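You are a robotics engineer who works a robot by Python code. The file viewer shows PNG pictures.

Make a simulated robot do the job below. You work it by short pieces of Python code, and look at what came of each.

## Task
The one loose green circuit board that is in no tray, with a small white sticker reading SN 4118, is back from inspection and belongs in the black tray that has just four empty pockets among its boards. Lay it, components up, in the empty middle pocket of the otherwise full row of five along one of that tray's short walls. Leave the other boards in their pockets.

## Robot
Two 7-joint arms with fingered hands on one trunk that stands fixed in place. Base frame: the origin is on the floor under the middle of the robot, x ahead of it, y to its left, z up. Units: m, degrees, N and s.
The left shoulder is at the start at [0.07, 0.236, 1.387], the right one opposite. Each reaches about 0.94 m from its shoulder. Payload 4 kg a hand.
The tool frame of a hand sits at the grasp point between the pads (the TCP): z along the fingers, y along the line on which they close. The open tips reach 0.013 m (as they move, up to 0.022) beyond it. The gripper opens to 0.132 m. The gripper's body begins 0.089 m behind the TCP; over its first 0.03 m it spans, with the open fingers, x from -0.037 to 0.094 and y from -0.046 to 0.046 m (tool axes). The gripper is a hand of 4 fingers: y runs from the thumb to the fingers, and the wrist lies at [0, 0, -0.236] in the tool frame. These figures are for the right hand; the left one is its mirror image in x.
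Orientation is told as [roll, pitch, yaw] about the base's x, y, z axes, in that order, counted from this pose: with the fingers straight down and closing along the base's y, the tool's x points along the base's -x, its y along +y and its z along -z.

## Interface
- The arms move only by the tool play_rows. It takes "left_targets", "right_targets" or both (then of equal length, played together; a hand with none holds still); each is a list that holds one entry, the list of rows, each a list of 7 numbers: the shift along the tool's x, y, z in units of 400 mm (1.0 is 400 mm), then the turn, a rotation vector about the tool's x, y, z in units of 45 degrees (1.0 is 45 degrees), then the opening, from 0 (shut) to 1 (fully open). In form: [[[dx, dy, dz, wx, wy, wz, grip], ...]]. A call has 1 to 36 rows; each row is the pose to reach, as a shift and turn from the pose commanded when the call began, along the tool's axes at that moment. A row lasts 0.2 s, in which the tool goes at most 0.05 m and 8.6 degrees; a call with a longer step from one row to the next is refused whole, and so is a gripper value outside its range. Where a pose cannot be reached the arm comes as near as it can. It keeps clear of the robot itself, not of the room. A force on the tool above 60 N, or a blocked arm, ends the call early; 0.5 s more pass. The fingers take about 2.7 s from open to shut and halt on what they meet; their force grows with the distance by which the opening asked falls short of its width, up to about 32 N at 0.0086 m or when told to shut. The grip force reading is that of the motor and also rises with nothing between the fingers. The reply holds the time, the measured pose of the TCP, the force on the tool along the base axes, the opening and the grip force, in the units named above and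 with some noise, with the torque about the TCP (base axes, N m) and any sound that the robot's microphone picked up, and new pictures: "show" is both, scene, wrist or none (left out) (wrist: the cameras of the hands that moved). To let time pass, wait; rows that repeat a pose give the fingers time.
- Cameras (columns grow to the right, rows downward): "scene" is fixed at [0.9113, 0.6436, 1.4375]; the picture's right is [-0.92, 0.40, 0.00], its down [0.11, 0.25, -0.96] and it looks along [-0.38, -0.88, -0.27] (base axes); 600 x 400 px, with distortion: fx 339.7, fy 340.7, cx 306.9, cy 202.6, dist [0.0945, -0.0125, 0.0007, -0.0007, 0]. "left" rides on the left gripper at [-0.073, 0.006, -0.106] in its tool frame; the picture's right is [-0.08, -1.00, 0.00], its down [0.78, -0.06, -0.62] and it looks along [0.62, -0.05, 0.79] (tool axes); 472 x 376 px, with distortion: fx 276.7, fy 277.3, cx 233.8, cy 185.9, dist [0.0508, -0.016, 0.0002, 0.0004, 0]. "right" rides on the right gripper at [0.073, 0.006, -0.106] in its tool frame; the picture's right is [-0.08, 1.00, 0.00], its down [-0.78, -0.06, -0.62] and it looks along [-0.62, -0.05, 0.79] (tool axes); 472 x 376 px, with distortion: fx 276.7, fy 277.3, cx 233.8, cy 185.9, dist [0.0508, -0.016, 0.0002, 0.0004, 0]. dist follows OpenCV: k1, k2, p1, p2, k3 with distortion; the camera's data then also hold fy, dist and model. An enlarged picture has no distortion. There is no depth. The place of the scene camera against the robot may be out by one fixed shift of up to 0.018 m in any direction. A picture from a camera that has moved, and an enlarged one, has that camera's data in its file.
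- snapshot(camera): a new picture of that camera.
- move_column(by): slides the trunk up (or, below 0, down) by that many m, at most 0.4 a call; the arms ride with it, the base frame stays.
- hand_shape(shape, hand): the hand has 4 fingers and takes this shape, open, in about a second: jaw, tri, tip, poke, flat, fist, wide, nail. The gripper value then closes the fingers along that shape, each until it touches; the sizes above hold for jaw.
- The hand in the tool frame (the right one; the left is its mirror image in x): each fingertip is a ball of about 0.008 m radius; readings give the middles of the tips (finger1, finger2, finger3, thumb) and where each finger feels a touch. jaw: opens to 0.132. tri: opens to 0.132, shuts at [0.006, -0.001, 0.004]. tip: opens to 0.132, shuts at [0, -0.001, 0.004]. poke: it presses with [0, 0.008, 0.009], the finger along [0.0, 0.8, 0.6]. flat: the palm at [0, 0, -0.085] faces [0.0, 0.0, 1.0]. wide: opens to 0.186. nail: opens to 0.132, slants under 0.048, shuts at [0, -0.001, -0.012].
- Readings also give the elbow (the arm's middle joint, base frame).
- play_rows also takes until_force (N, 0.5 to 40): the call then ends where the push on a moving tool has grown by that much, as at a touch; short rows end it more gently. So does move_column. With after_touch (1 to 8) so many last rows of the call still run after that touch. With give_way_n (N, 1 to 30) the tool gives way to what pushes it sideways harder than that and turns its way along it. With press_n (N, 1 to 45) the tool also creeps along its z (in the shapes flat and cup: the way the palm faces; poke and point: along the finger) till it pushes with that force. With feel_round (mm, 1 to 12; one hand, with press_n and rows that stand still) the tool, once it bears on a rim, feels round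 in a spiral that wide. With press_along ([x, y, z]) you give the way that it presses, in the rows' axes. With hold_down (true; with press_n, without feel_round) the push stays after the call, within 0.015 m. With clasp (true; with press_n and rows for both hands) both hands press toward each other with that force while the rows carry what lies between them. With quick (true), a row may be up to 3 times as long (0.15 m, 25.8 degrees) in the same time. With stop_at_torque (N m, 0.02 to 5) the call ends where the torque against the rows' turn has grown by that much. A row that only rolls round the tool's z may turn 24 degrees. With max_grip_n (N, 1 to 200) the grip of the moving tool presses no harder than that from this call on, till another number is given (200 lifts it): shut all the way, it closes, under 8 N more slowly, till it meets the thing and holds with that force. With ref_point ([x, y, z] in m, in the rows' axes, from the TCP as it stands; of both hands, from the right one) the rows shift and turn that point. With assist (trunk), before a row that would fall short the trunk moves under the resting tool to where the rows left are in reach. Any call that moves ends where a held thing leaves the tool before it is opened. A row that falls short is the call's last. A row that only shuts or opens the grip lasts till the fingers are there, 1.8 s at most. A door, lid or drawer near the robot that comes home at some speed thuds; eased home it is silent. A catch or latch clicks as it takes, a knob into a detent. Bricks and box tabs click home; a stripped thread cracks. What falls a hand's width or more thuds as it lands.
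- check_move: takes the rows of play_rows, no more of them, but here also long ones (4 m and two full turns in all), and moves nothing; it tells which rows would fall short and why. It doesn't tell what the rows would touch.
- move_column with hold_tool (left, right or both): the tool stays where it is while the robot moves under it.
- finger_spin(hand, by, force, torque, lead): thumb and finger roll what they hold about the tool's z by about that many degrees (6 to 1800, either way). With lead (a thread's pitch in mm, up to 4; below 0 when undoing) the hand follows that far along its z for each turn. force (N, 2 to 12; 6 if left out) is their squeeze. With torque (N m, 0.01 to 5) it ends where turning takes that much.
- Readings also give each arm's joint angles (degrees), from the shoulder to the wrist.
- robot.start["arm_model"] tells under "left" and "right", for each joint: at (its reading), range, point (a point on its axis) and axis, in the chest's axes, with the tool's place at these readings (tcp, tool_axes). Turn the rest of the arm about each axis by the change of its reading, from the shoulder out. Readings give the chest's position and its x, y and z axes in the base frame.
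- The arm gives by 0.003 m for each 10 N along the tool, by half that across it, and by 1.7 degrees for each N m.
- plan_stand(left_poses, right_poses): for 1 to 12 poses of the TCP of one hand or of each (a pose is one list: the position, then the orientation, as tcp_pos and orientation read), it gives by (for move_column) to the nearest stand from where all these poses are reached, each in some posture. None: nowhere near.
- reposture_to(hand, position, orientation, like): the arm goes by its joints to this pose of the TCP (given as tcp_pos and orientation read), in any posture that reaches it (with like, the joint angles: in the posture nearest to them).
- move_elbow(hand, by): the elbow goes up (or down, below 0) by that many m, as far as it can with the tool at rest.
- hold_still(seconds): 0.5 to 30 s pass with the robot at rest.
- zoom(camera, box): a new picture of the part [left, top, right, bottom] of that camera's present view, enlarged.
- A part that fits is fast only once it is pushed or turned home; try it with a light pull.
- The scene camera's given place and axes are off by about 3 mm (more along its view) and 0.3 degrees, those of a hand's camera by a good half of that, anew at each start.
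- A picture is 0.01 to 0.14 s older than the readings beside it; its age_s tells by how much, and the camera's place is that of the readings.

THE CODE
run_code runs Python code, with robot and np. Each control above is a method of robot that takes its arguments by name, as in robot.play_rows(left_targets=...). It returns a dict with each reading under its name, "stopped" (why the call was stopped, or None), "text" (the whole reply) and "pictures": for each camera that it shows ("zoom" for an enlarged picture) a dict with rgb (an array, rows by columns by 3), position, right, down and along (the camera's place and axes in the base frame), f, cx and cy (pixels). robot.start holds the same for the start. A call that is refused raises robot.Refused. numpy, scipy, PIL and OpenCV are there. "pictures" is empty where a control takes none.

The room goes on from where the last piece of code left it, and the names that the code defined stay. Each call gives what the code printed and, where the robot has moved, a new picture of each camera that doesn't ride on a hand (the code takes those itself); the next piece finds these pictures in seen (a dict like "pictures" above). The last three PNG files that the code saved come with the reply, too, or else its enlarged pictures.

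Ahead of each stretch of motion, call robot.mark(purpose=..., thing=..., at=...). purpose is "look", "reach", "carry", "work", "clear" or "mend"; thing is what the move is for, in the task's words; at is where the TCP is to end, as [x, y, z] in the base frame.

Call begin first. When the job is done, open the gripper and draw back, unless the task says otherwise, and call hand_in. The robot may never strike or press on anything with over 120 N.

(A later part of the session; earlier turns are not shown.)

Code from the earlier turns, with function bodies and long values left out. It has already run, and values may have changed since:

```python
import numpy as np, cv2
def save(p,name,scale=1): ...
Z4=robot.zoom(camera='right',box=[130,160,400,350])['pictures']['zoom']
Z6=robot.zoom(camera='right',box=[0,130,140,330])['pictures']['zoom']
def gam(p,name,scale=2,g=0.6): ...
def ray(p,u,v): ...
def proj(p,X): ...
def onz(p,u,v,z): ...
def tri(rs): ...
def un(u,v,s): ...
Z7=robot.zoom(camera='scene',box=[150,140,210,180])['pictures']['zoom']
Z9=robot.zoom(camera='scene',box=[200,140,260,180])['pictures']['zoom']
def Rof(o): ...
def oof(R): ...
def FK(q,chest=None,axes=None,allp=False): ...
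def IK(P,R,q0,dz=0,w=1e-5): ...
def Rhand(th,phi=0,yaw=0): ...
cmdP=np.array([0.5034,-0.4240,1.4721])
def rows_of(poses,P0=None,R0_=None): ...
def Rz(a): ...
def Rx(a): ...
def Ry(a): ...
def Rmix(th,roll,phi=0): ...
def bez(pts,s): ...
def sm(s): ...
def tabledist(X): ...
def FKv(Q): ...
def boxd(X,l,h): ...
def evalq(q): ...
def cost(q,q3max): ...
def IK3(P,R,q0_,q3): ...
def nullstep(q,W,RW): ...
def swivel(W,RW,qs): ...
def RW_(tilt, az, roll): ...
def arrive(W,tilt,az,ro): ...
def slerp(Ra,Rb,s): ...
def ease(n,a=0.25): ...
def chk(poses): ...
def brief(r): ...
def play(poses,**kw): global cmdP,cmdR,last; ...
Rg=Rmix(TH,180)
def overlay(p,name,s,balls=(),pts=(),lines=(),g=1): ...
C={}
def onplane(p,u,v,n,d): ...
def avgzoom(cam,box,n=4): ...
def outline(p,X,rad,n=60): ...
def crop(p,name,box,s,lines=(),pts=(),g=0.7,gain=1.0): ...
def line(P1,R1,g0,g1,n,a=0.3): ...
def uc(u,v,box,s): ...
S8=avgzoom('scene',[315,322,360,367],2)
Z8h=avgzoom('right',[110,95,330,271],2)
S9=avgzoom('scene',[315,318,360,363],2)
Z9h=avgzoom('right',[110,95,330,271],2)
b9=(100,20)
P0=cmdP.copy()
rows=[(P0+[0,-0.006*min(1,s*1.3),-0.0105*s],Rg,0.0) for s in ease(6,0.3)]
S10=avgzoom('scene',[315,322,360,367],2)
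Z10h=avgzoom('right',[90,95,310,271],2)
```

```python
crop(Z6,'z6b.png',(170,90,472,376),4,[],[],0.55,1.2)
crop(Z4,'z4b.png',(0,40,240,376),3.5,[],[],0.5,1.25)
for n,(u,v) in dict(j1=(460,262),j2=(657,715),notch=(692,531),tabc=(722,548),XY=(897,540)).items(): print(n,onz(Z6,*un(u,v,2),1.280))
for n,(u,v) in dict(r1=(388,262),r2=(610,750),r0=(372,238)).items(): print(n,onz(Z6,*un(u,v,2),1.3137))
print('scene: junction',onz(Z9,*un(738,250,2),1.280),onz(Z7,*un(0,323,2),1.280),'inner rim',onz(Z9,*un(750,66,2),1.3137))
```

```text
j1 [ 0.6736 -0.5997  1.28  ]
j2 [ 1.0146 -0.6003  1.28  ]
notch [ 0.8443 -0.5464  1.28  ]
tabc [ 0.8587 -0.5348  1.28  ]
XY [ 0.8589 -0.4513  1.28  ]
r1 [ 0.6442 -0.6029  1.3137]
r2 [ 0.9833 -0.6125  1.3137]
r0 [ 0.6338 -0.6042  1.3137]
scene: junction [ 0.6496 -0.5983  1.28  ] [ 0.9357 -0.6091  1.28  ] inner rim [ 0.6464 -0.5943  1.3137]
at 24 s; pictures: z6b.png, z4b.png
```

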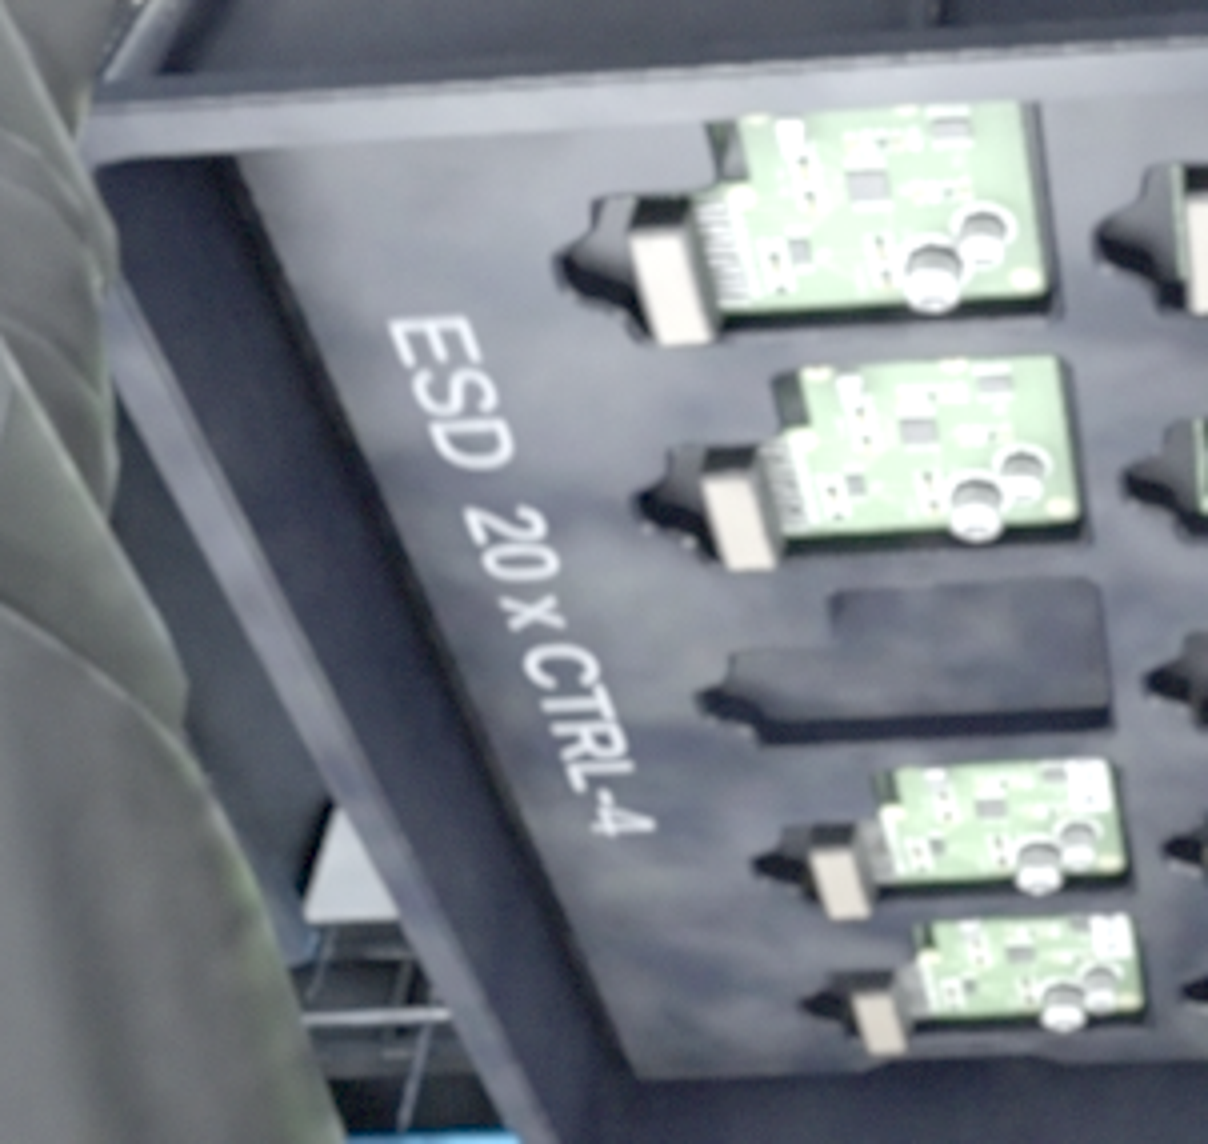

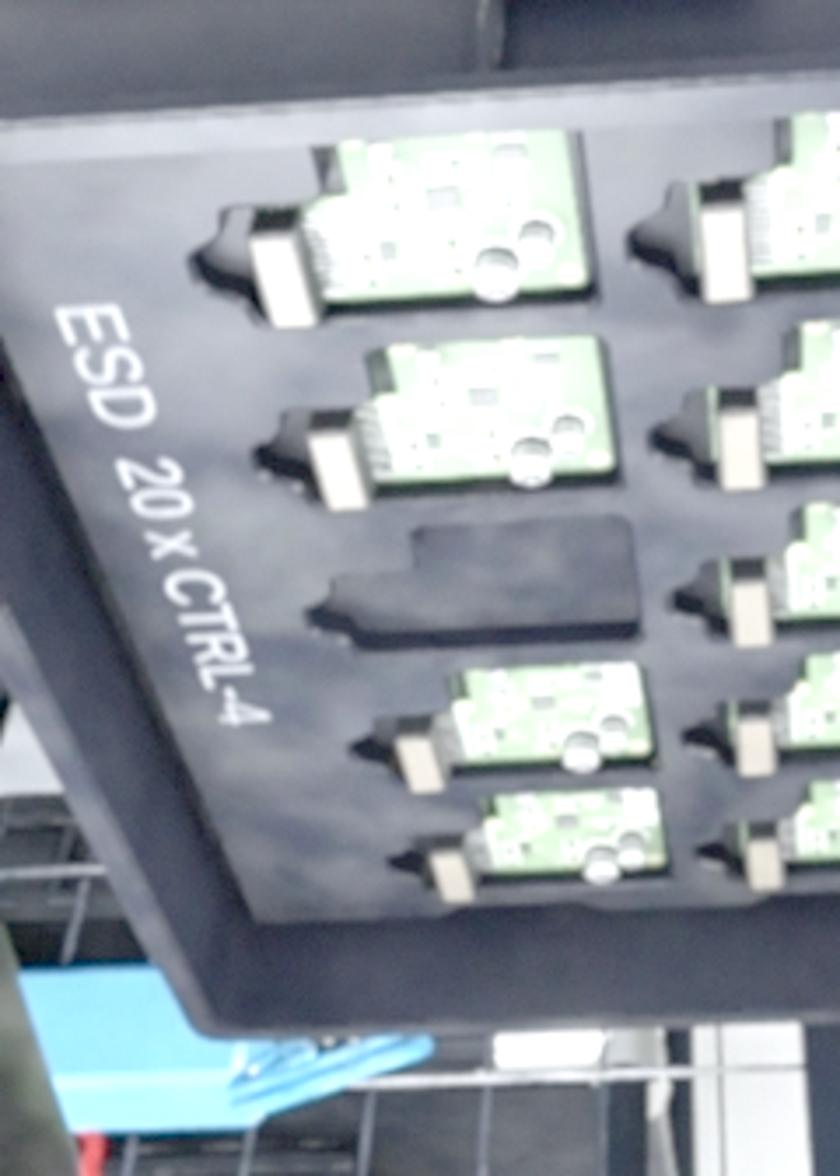

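```python
P0=cmdP.copy();R3=Rmix(36,180,5.5)
rows=[(P0+[0,0,0.011*s],Rg,0.0) for s in (0.08,0.22,0.4,0.6,0.8,1.0)]
Pa=rows[-1][0];Pb_=np.array([0.5555,-0.001,0.892])
for s in np.linspace(0,1,11)[1:]:
    P=Pa+(Pb_-Pa)*np.array([sm(s),sm(s),min(1,s*3)])
    rows.append((P,slerp(Rg,R3,sm(s)),0.70*s))
r=play(rows)
S11=avgzoom('scene',[312,318,366,372],2);Z11h=avgzoom('right',[100,85,360,293],2)
crop(S11,'s11.png',(60,0,540,396),2.8,[],[C[k] for k in ('nt1','nt2','nt3','nt4','nB')],0.7,1.1)
crop(Z11h,'z11h.png',(0,0,472,376),2.6,[],[C[k] for k in ('nt1','nt2','nt3','nt4','nB')],0.8,1.0)
```

```text
stopped stopped in row 5 (right hand): the held thing left the tool; the commanded pose is now the measured one t 25.7
   right_tcp_pos [0.5528, -0.0368, 0.8727]
   right_orientation [0.1, 40.0, 180.0]
   right_wrist_force [0.5, 0.1, -0.3]
   right_wrist_torque [0.01, 0.03, -0.02]
   right_gripper_width 0.0
   right_grip_force 3.1
   right_shape tip
   right_fingertips [[0.0228, 0.1023, -0.0116], [-0.0001, 0.0068, 0.0057], [-0.0233, 0.102, -0.0126], [-0.0002, -0.0095, 0.0045]]
   right_joint angles [15.8, 15.8, -60.7, 96.9, 37.4, -67.1, 115.7]
   right_elbow [0.1782, -0.3084, 1.0618]
   right joints allow a turn about the tool's z of [80.0, -360.0]
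   trunk travel left (down, up) [-0.866, 0.074]
   chest position [0.0027, -0.0011, 1.3867]
   err [-0.0027 -0.0358 -0.0193] [ 5.4189 -3.9998  0.1305]
at 26 s; pictures: scene, s11.png, z11h.png
```

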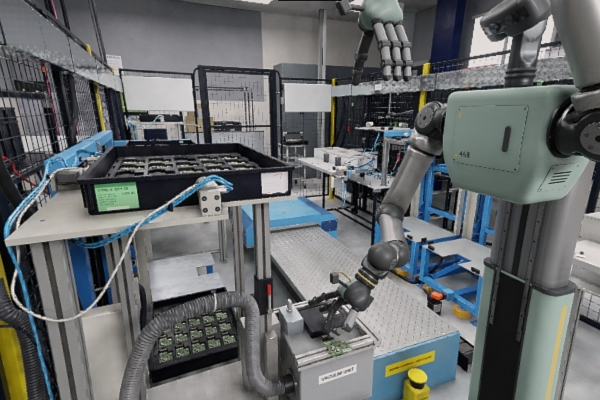

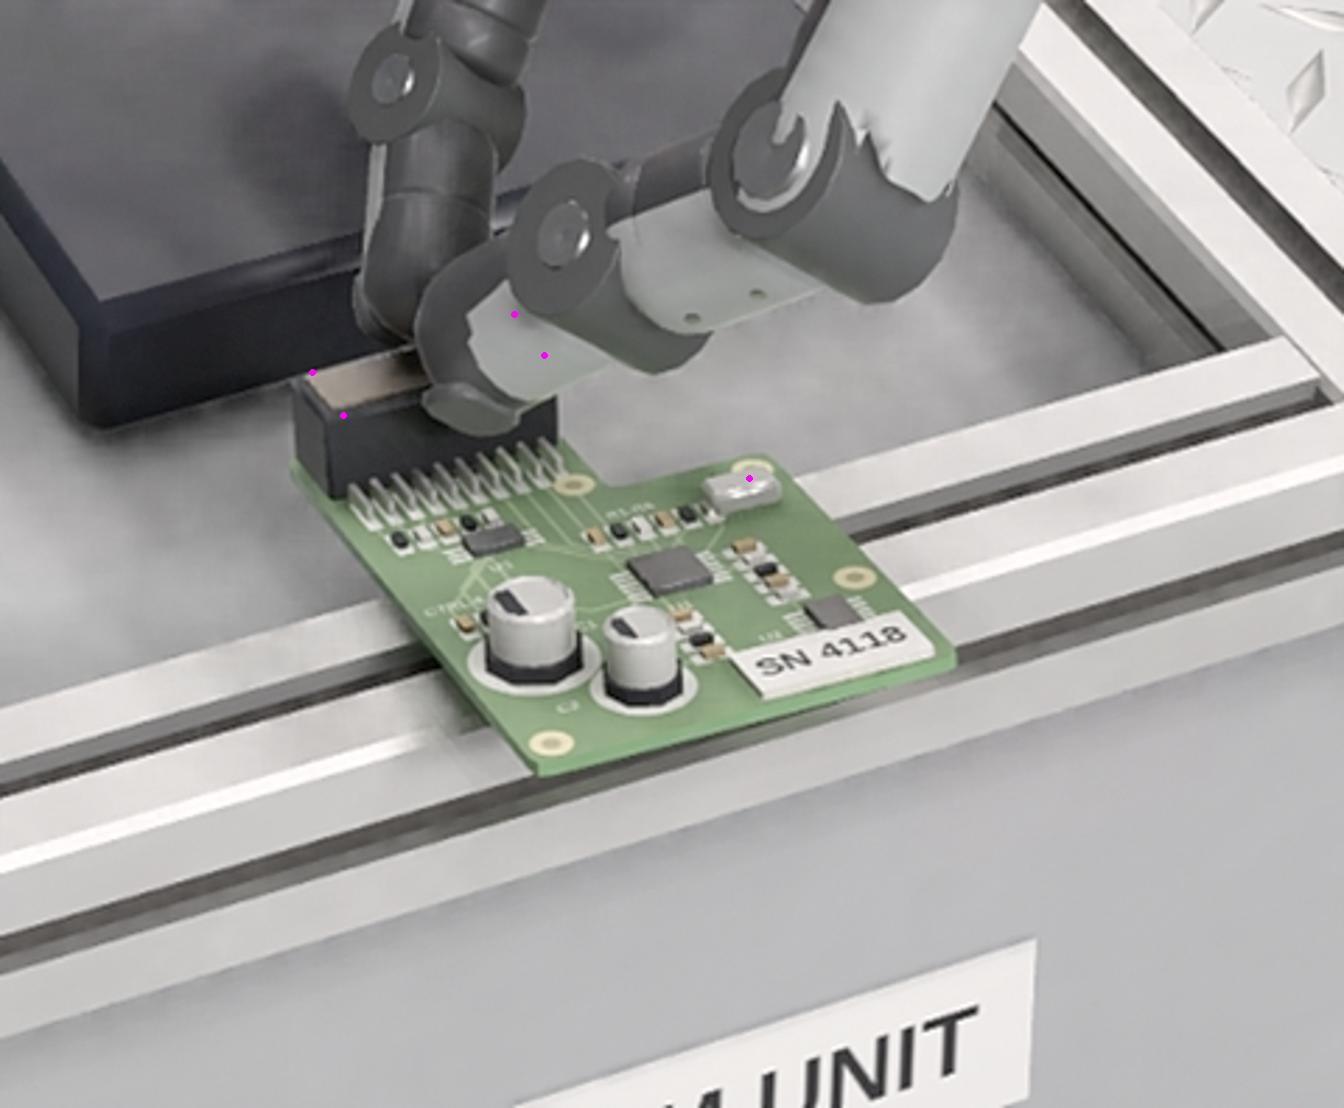

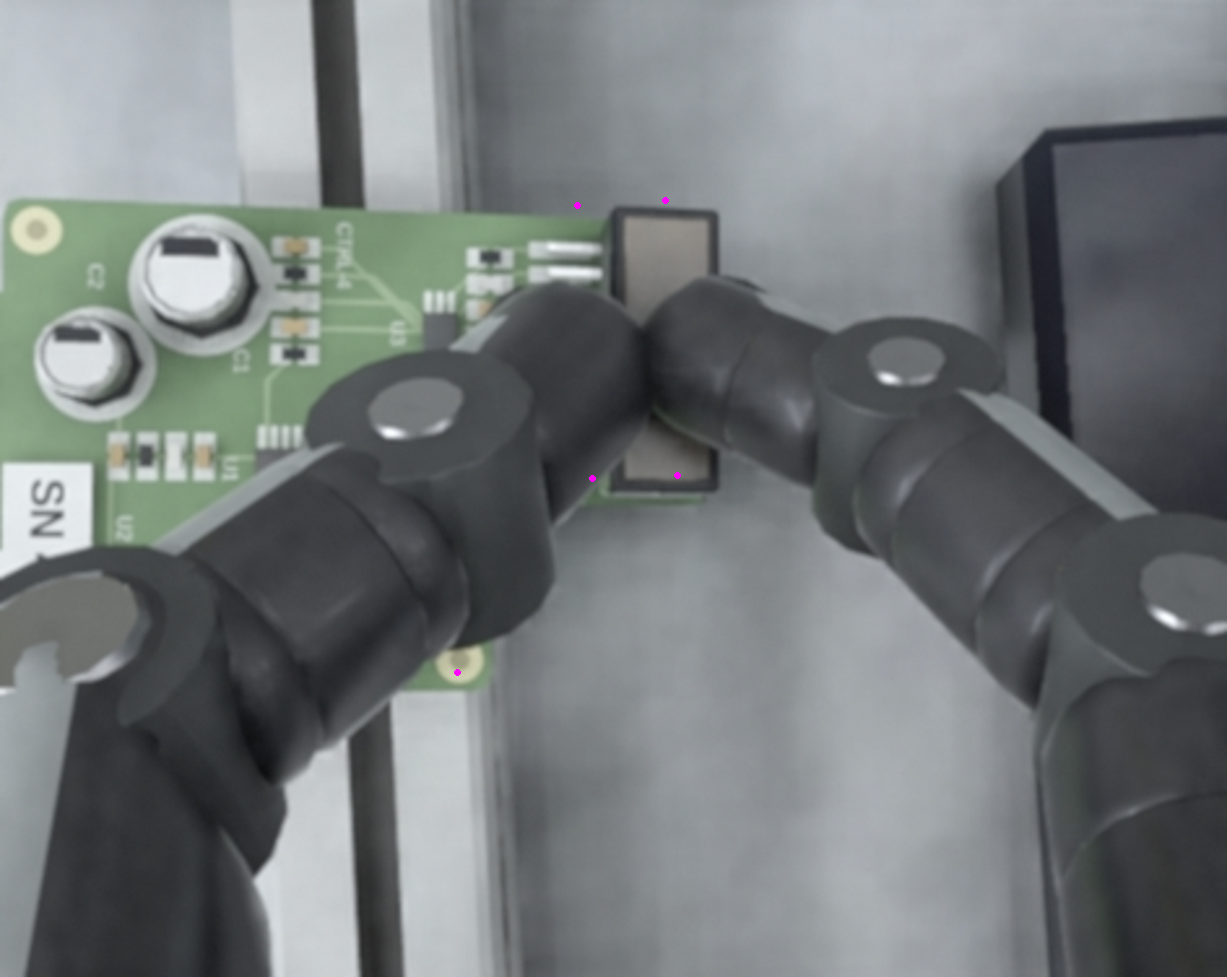

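```python
cmdP=np.array([0.555,-0.0355,0.8733]);cmdR=Rg.copy()   # same bias as the earlier commanded poses
P0=cmdP.copy()
rows=[(P0+[0,0,0.008*s],Rg,0.0) for s in (0.15,0.4,0.7,1.0)]
Pa=rows[-1][0];Pb_=np.array([0.5555,-0.002,0.893])
for s in np.linspace(0,1,11)[1:]:
    P=Pa+(Pb_-Pa)*np.array([sm(s),sm(s),min(1,s*3)])
    rows.append((P,slerp(Rg,R3,sm(s)),0.70*s))
r=play(rows)
S11=avgzoom('scene',[310,314,370,374],2);Z11h=avgzoom('right',[100,85,360,293],2)
crop(S11,'s11.png',(60,0,540,396),2.8,[],[C[k] for k in ('nt1','nt2','nt3','nt4','nB')],0.7,1.1)
crop(Z11h,'z11h.png',(0,0,472,376),2.6,[],[C[k] for k in ('nt1','nt2','nt3','nt4','nB')],0.8,1.0)
```

```text
stopped None t 29.1
   right_tcp_pos [0.5529, -0.0022, 0.8931]
   right_orientation [6.7, 36.0, -175.9]
   right_wrist_force [0.9, 0.6, -0.6]
   right_wrist_torque [0.01, 0.0, -0.02]
   right_gripper_width 0.0371
   right_grip_force 0.1
   right_shape tip
   right_fingertips [[0.0228, 0.1023, -0.0116], [0.0, 0.0262, 0.0052], [-0.0233, 0.102, -0.0126], [-0.001, -0.0278, 0.0039]]
   right_joint angles [26.4, 11.3, -71.4, 92.5, 45.9, -79.7, 113.4]
   right_elbow [0.2338, -0.2735, 1.079]
   right joints allow a turn about the tool's z of [90.0, -360.0]
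   trunk travel left (down, up) [-0.866, 0.074]
   chest position [0.003, -0.0009, 1.3867]
   err [-0.0026 -0.0002  0.0001] [ 0.0841 -0.1859  0.1678]
at 30 s; pictures: scene, s11.png, z11h.png
```

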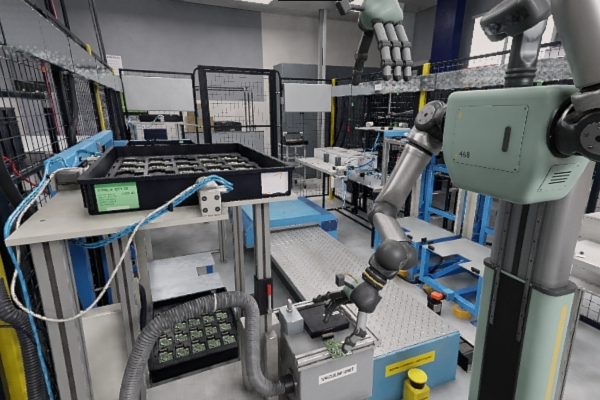

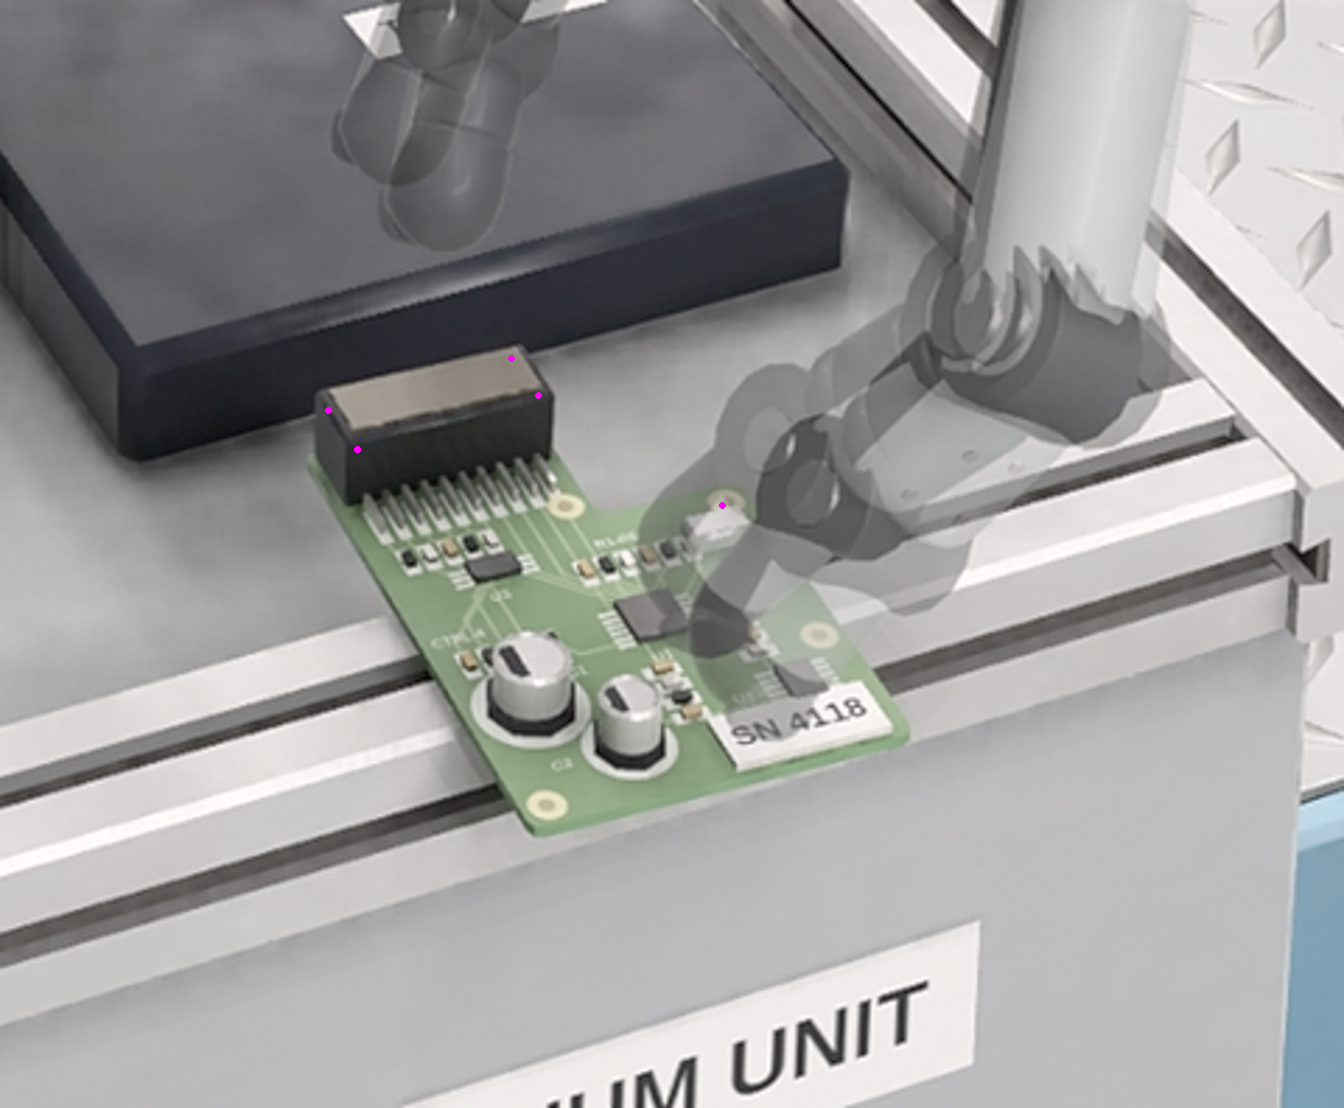

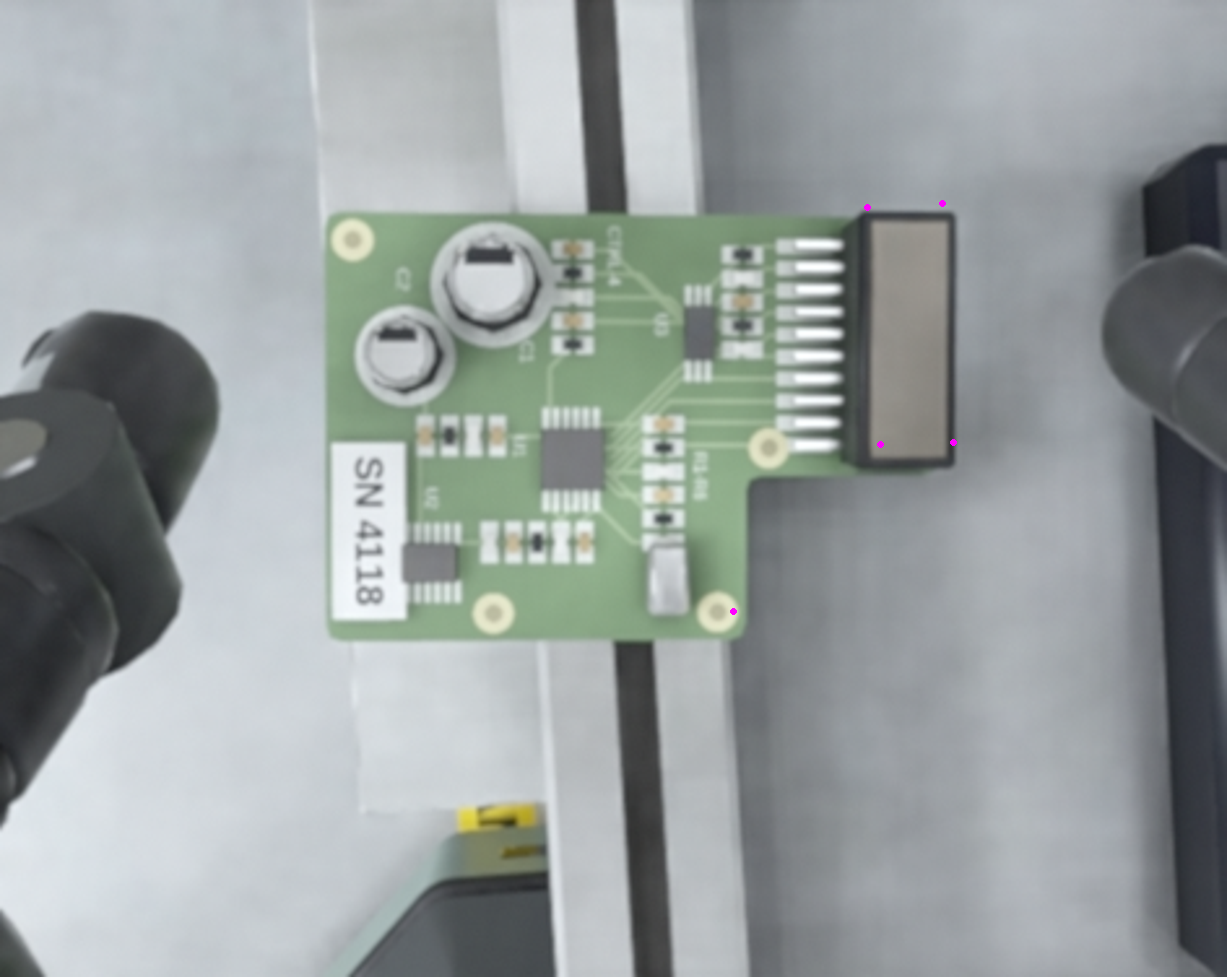

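```python
r=robot.snapshot(camera='right');print(r['text'])
S12=avgzoom('scene',[310,310,374,374],3);Z12h=avgzoom('right',[90,70,380,301],3)
crop(S12,'s12.png',(60,0,540,396),2.8,[],[],0.7,1.1)
crop(Z12h,'z12h.png',(0,60,472,300),3.2,[],[],0.8,1.0)
```

```text
taken
at 30 s; pictures: s12.png, z12h.png
```

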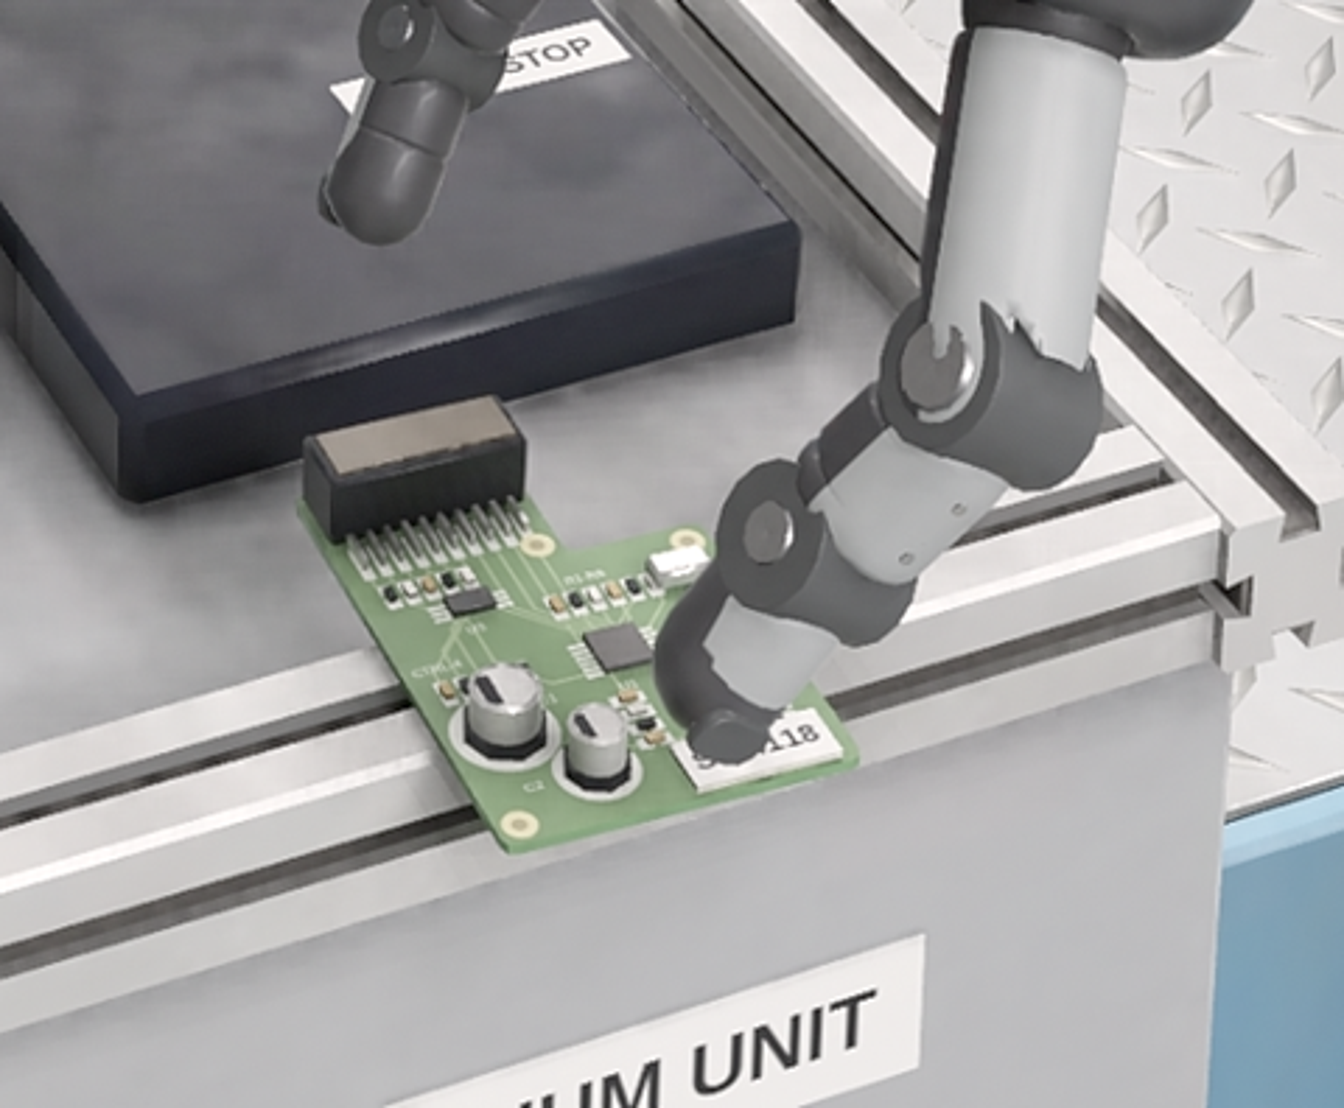

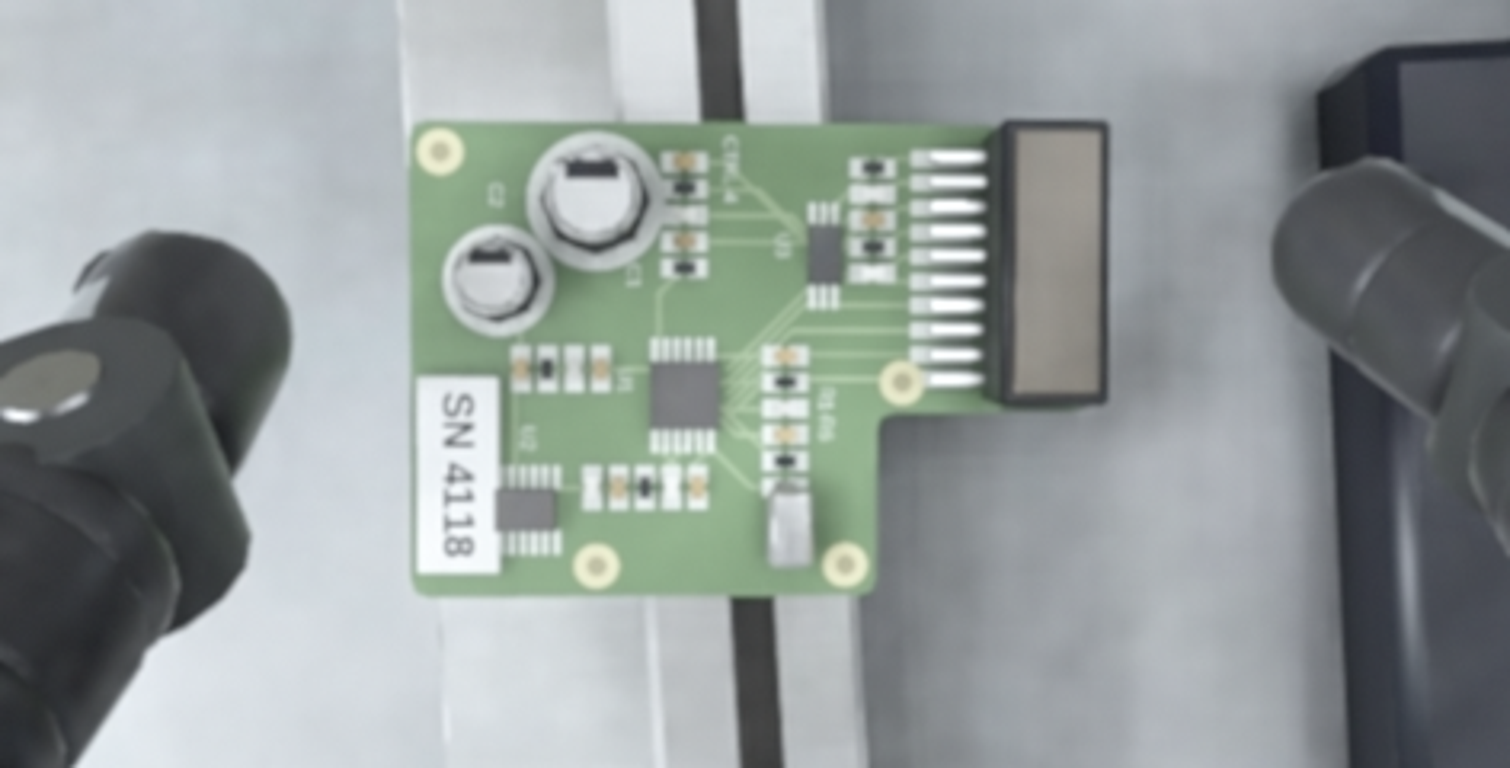

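```python
G={}
for n,a,b in [('D',(519,824),(440,151)),('A',(537,545),(902,382)),('B',(687,540),(845,565)),('t1',(316,437),(1100,129)),('t2',(491,397),(1098,396)),('t3',(517,431),(1014,394)),('t4',(341,473),(1016,128)),('f2',(381,190),(1376,254)),('th',(722,668),(178,335))]:
    G[n],e=tri([ray(S12,*uc(*a,(60,0),2.8)),ray(Z12h,*uc(*b,(0,60),3.2))]);print(n,G[n],np.round(e,4))
zb=np.mean([G[k][2] for k in 'ABD'])
E={n:onz(Z12h,*uc(u,v,(0,60),3.2),zb) for n,(u,v) in dict(c1=(411,121),c2=(412,596),c3=(877,595),c4=(880,416),e5=(990,124),C=(596,566)).items()};print(E)
print('yaw',np.degrees(np.arctan2(*(E['c1']-E['e5'])[:2])),np.degrees(np.arctan2(*(E['c2']-E['c3'])[:2])),np.degrees(np.arctan2(*(E['c1']-E['c2'])[1::-1])))
print('conn outer',onz(Z12h,*uc(1109,121,(0,60),3.2),zb+0.0105),onz(Z12h,*uc(1107,404,(0,60),3.2),zb+0.0105))
for n,t in (('f2',[0,0.0545,0.0052]),('th',[0,-0.056,0.004])): print(n,'pred',cmdP+cmdR@t,G[n]-(cmdP+cmdR@t))
crop(S12,'s12.png',(130,20,400,320),4,[outline(S12,G['f2'],0.008),outline(S12,G['th'],0.0096)],[G['f2'],G['th']],0.6,1.2)
crop(Z12h,'z12h.png',(0,60,472,300),3.2,[outline(Z12h,G['f2'],0.008),outline(Z12h,G['th'],0.0096)],[G['f2'],G['th']],0.8,1.0)
```

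```text
D [0.5747 0.0281 0.8612] [0.0006 0.0006]
A [ 0.5465 -0.0204  0.8626] [0.0006 0.0006]
B [ 0.5266 -0.0127  0.8629] [0.0002 0.0002]
t1 [ 0.5714 -0.0409  0.8736] [0.001 0.001]
t2 [ 0.5442 -0.0389  0.874 ] [0.0009 0.0009]
t3 [ 0.5448 -0.03    0.8746] [0.0007 0.0007]
t4 [ 0.5719 -0.0321  0.8738] [0.0009 0.0009]
f2 [ 0.5551 -0.055   0.9015] [0.0004 0.0004]
th [0.555  0.0467 0.8933] [0.0006 0.0006]
{'c1': array([0.5773, 0.0312, 0.8622]), 'c2': array([0.5262, 0.0346, 0.8622]), 'c3': array([ 0.5228, -0.016 ,  0.8622]), 'c4': array([ 0.5424, -0.0175,  0.8622]), 'e5': array([ 0.5736, -0.0315,  0.8622]), 'C': array([0.5281, 0.0146, 0.8622])}
yaw 3.411009317310892 3.8979265178705087 -3.836647088603762
conn outer [ 0.5716 -0.0415  0.8727] [ 0.5425 -0.0396  0.8727]
f2 pred [ 0.5586 -0.0567  0.894 ] [-0.0035  0.0017  0.0075]
th pred [0.5579 0.0534 0.8844] [-0.0028 -0.0067  0.0089]
at 30 s; pictures: s12.png, z12h.png
```

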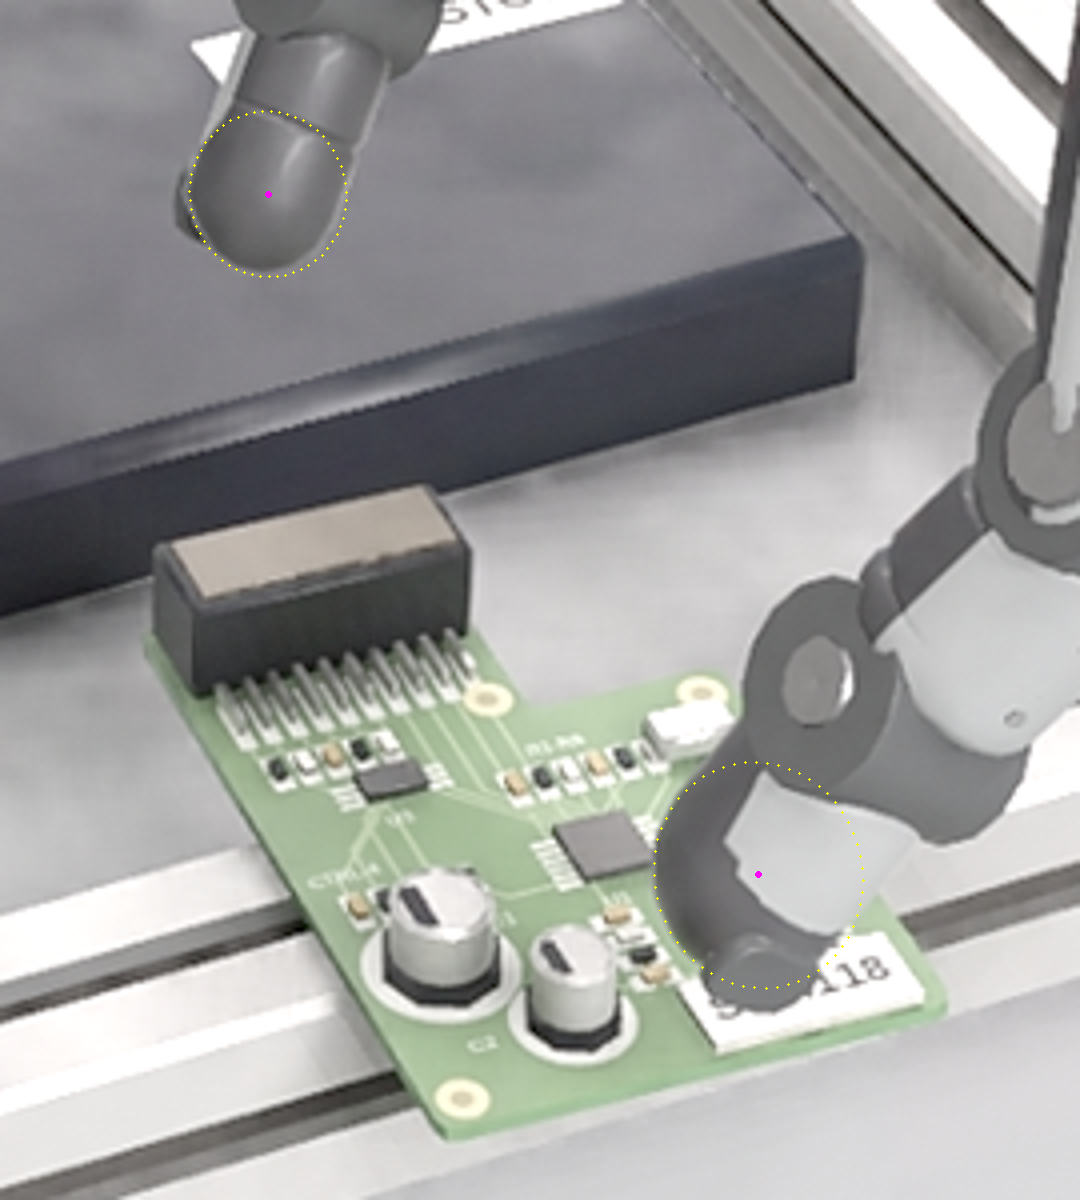

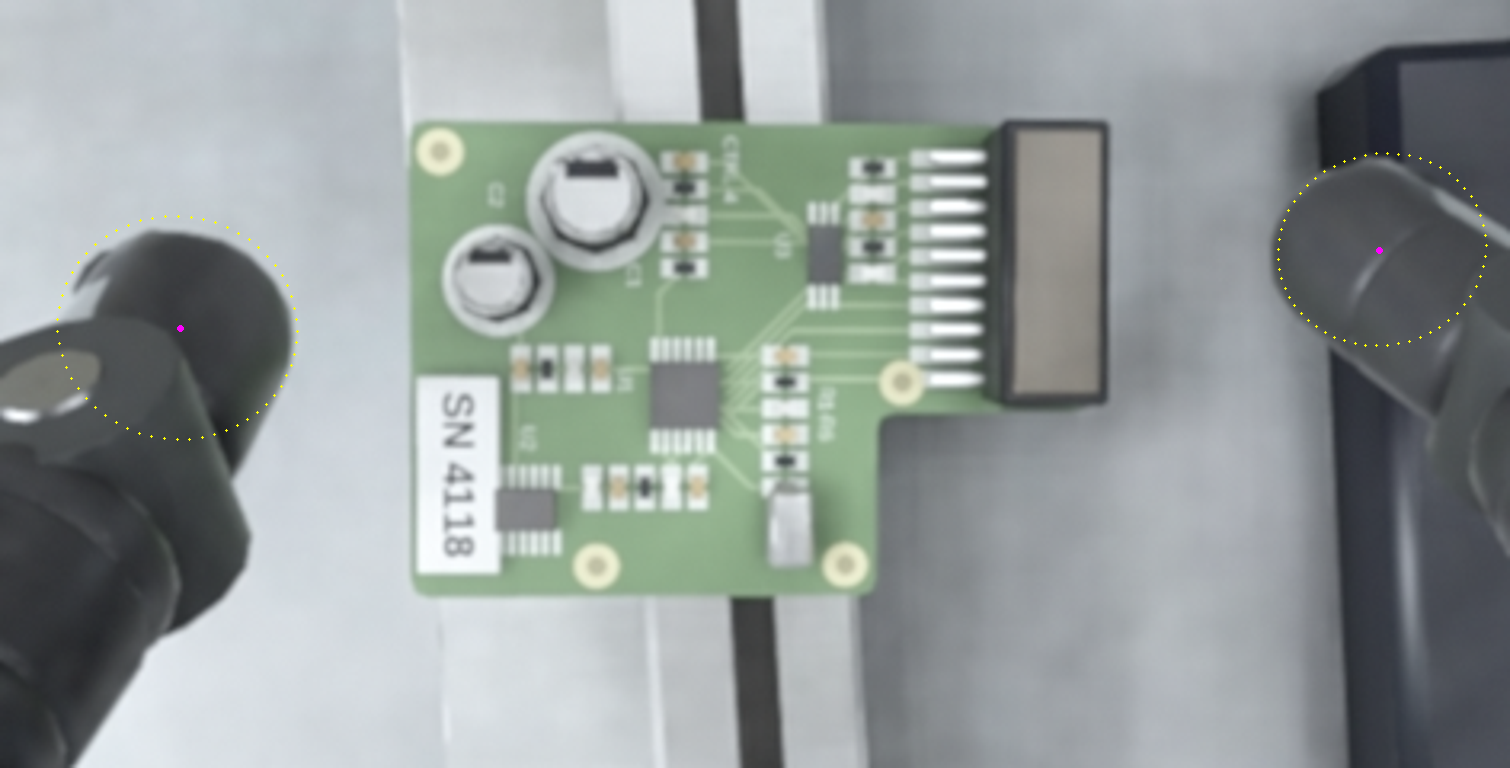

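```python
robot.mark(purpose='reach',thing='loose green circuit board SN 4118',at=[0.554,-0.001,0.8595])
R3g=Rz(-3.7)@R3
P1=cmdP+[-0.0018,0.0012,-0.0336]
r=play(line(P1,R3g,0.7,0.7,7,0.35)+[(P1,R3g,0.7)],until_force=3)
S13=avgzoom('scene',[312,324,372,384],3);Z13h=avgzoom('right',[90,70,380,301],3)
crop(S13,'s13.png',(60,0,540,396),2.8,[],[],0.7,1.1)
crop(Z13h,'z13h.png',(0,60,472,330),3.2,[],[],0.8,1.0)
```

```text
stopped None t 31.9
   right_tcp_pos [0.5512, -0.0009, 0.8599]
   right_orientation [6.7, 35.6, -179.9]
   right_wrist_force [-0.1, 0.7, -0.2]
   right_wrist_torque [0.0, 0.02, 0.02]
   right_gripper_width 0.0908
   right_grip_force 0.1
   right_shape tip
   right_fingertips [[0.0228, 0.1023, -0.0116], [-0.0003, 0.0542, 0.0045], [-0.0233, 0.102, -0.0126], [0.0006, -0.0564, 0.0037]]
   right_joint angles [24.5, 8.2, -71.1, 85.5, 47.1, -76.1, 115.8]
   right_elbow [0.2224, -0.2562, 1.0722]
   right joints allow a turn about the tool's z of [80.0, -360.0]
   trunk travel left (down, up) [-0.866, 0.074]
   chest position [0.0025, -0.0001, 1.3858]
   err [-0.0025 -0.0001  0.0005] [ 0.0703  0.2088 -0.1324]
at 32 s; pictures: scene, s13.png, z13h.png
```

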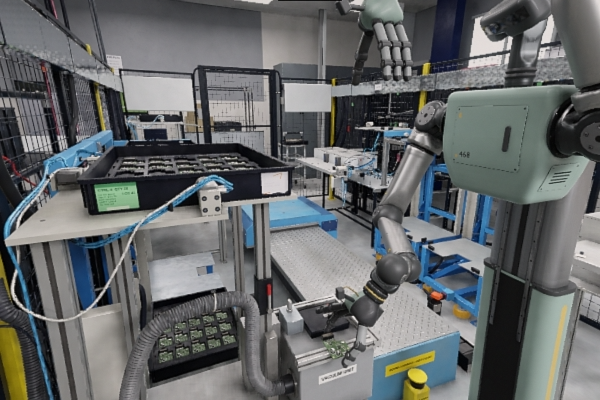

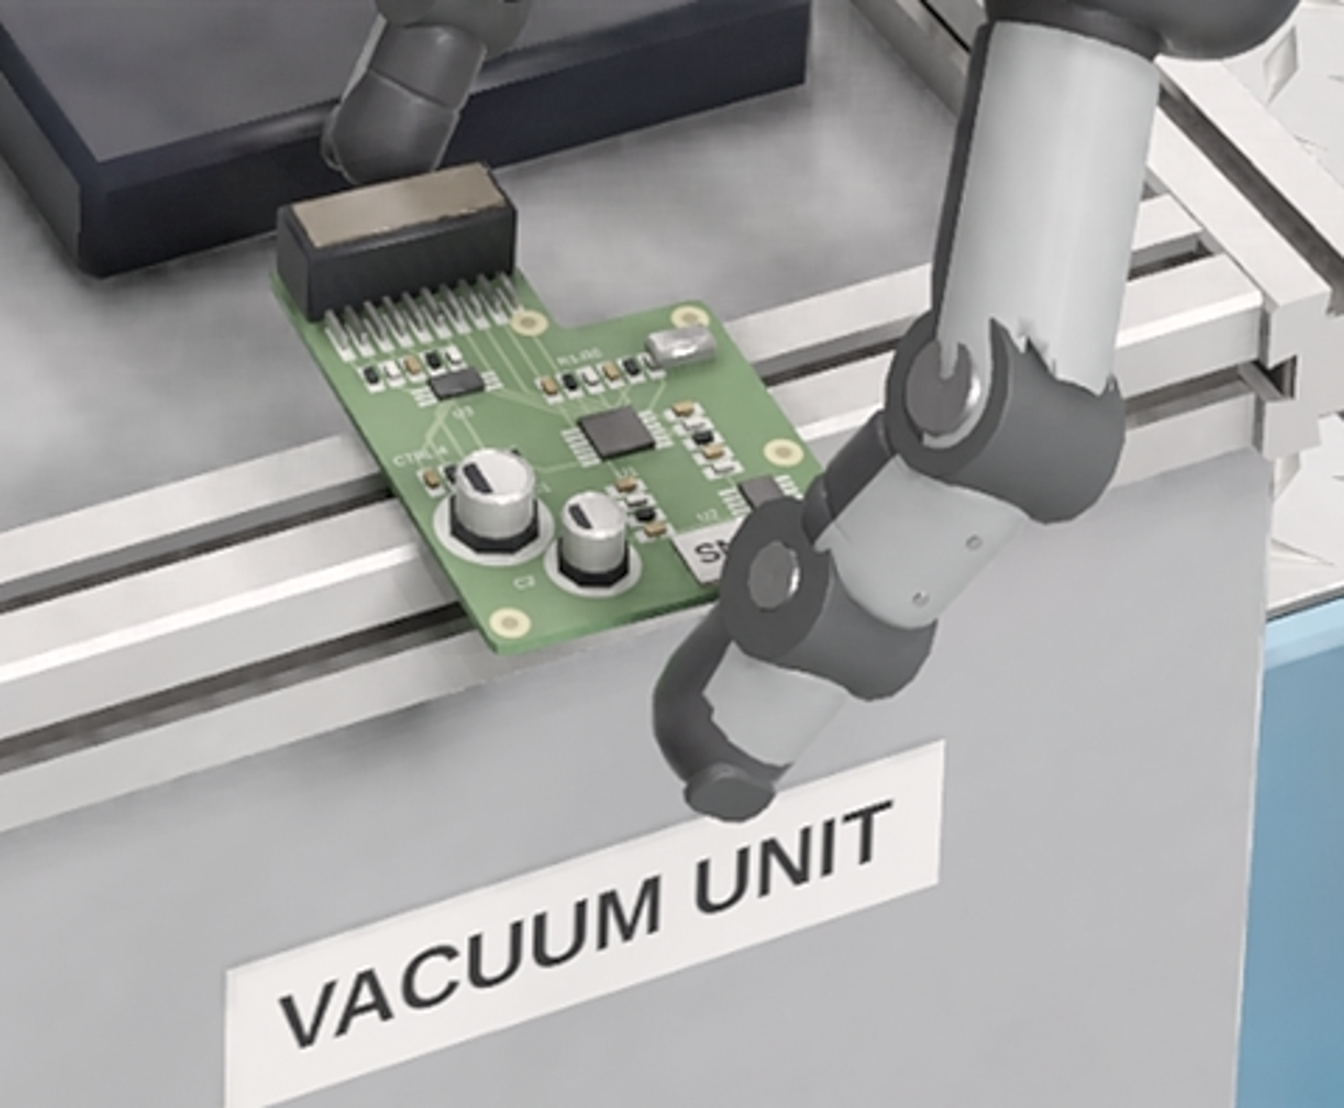

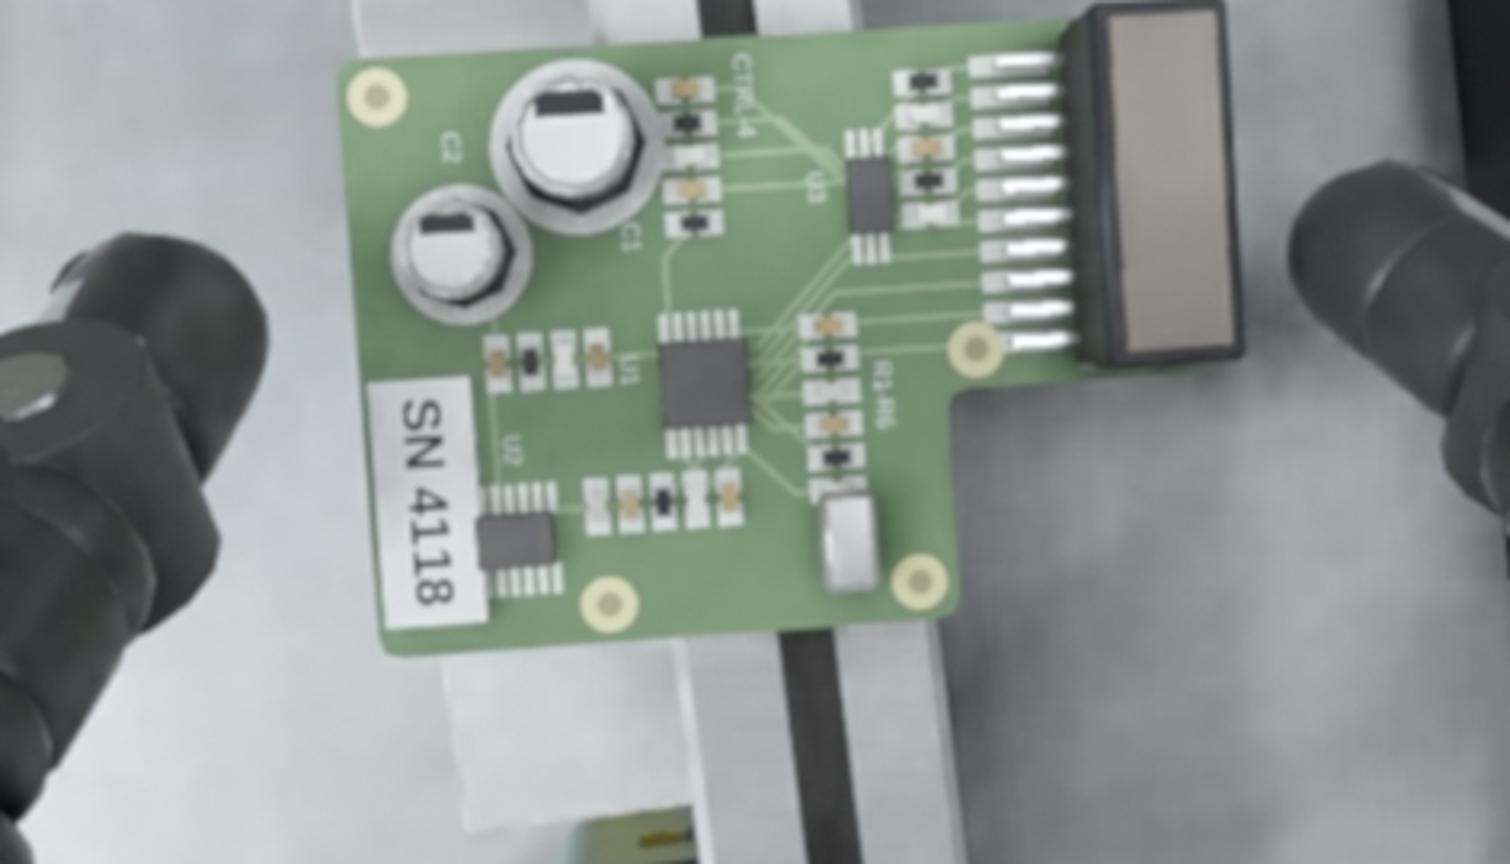

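```python
for n,a,b in [('D',(509,622),(377,97)),('A',(528,323),(976,349)),('B',(689,317),(920,581)),('C',(782,452),(609,605)),('t1',(291,206),(1215,10)),('t2',(479,166),(1231,347)),('f2',(386,140),(1393,256)),('th',(723,720),(154,337))]:
    G[n],e=tri([ray(S13,*uc(*a,(60,0),2.8)),ray(Z13h,*uc(*b,(0,60),3.2))]);print(n,G[n],np.round(e,4))
zb=np.mean([G[k][2] for k in 'ABCD']);print(zb)
E={n:onz(Z13h,*uc(u,v,(0,60),3.2),zb) for n,(u,v) in dict(c1=(336,60),c2=(384,658),c3=(960,616),c4=(952,393),e5=(1070,18)).items()};print(E)
crop(S13,'s13.png',(130,0,400,320),4,[outline(S13,G['f2'],0.008),outline(S13,G['th'],0.0096)],[G['f2'],G['th']],0.6,1.2)
```

```text
D [0.5746 0.0281 0.8611] [0.0007 0.0007]
A [ 0.5465 -0.0202  0.8626] [0.0006 0.0006]
B [ 0.5269 -0.0125  0.8632] [0.0002 0.0002]
C [0.5282 0.0145 0.8619] [0.0001 0.0001]
t1 [ 0.5713 -0.0409  0.8734] [0.0013 0.0013]
t2 [ 0.5444 -0.0384  0.874 ] [0.0009 0.0009]
f2 [ 0.55   -0.0553  0.8682] [0.0009 0.0009]
th [0.5567 0.0507 0.8582] [0.0005 0.0005]
0.862209295127911
{'c1': array([0.5772, 0.0312, 0.8622]), 'c2': array([0.5263, 0.0342, 0.8622]), 'c3': array([ 0.523 , -0.0156,  0.8622]), 'c4': array([ 0.5425, -0.0174,  0.8622]), 'e5': array([ 0.5733, -0.0316,  0.8622])}
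at 32 s; pictures: s13.png
```

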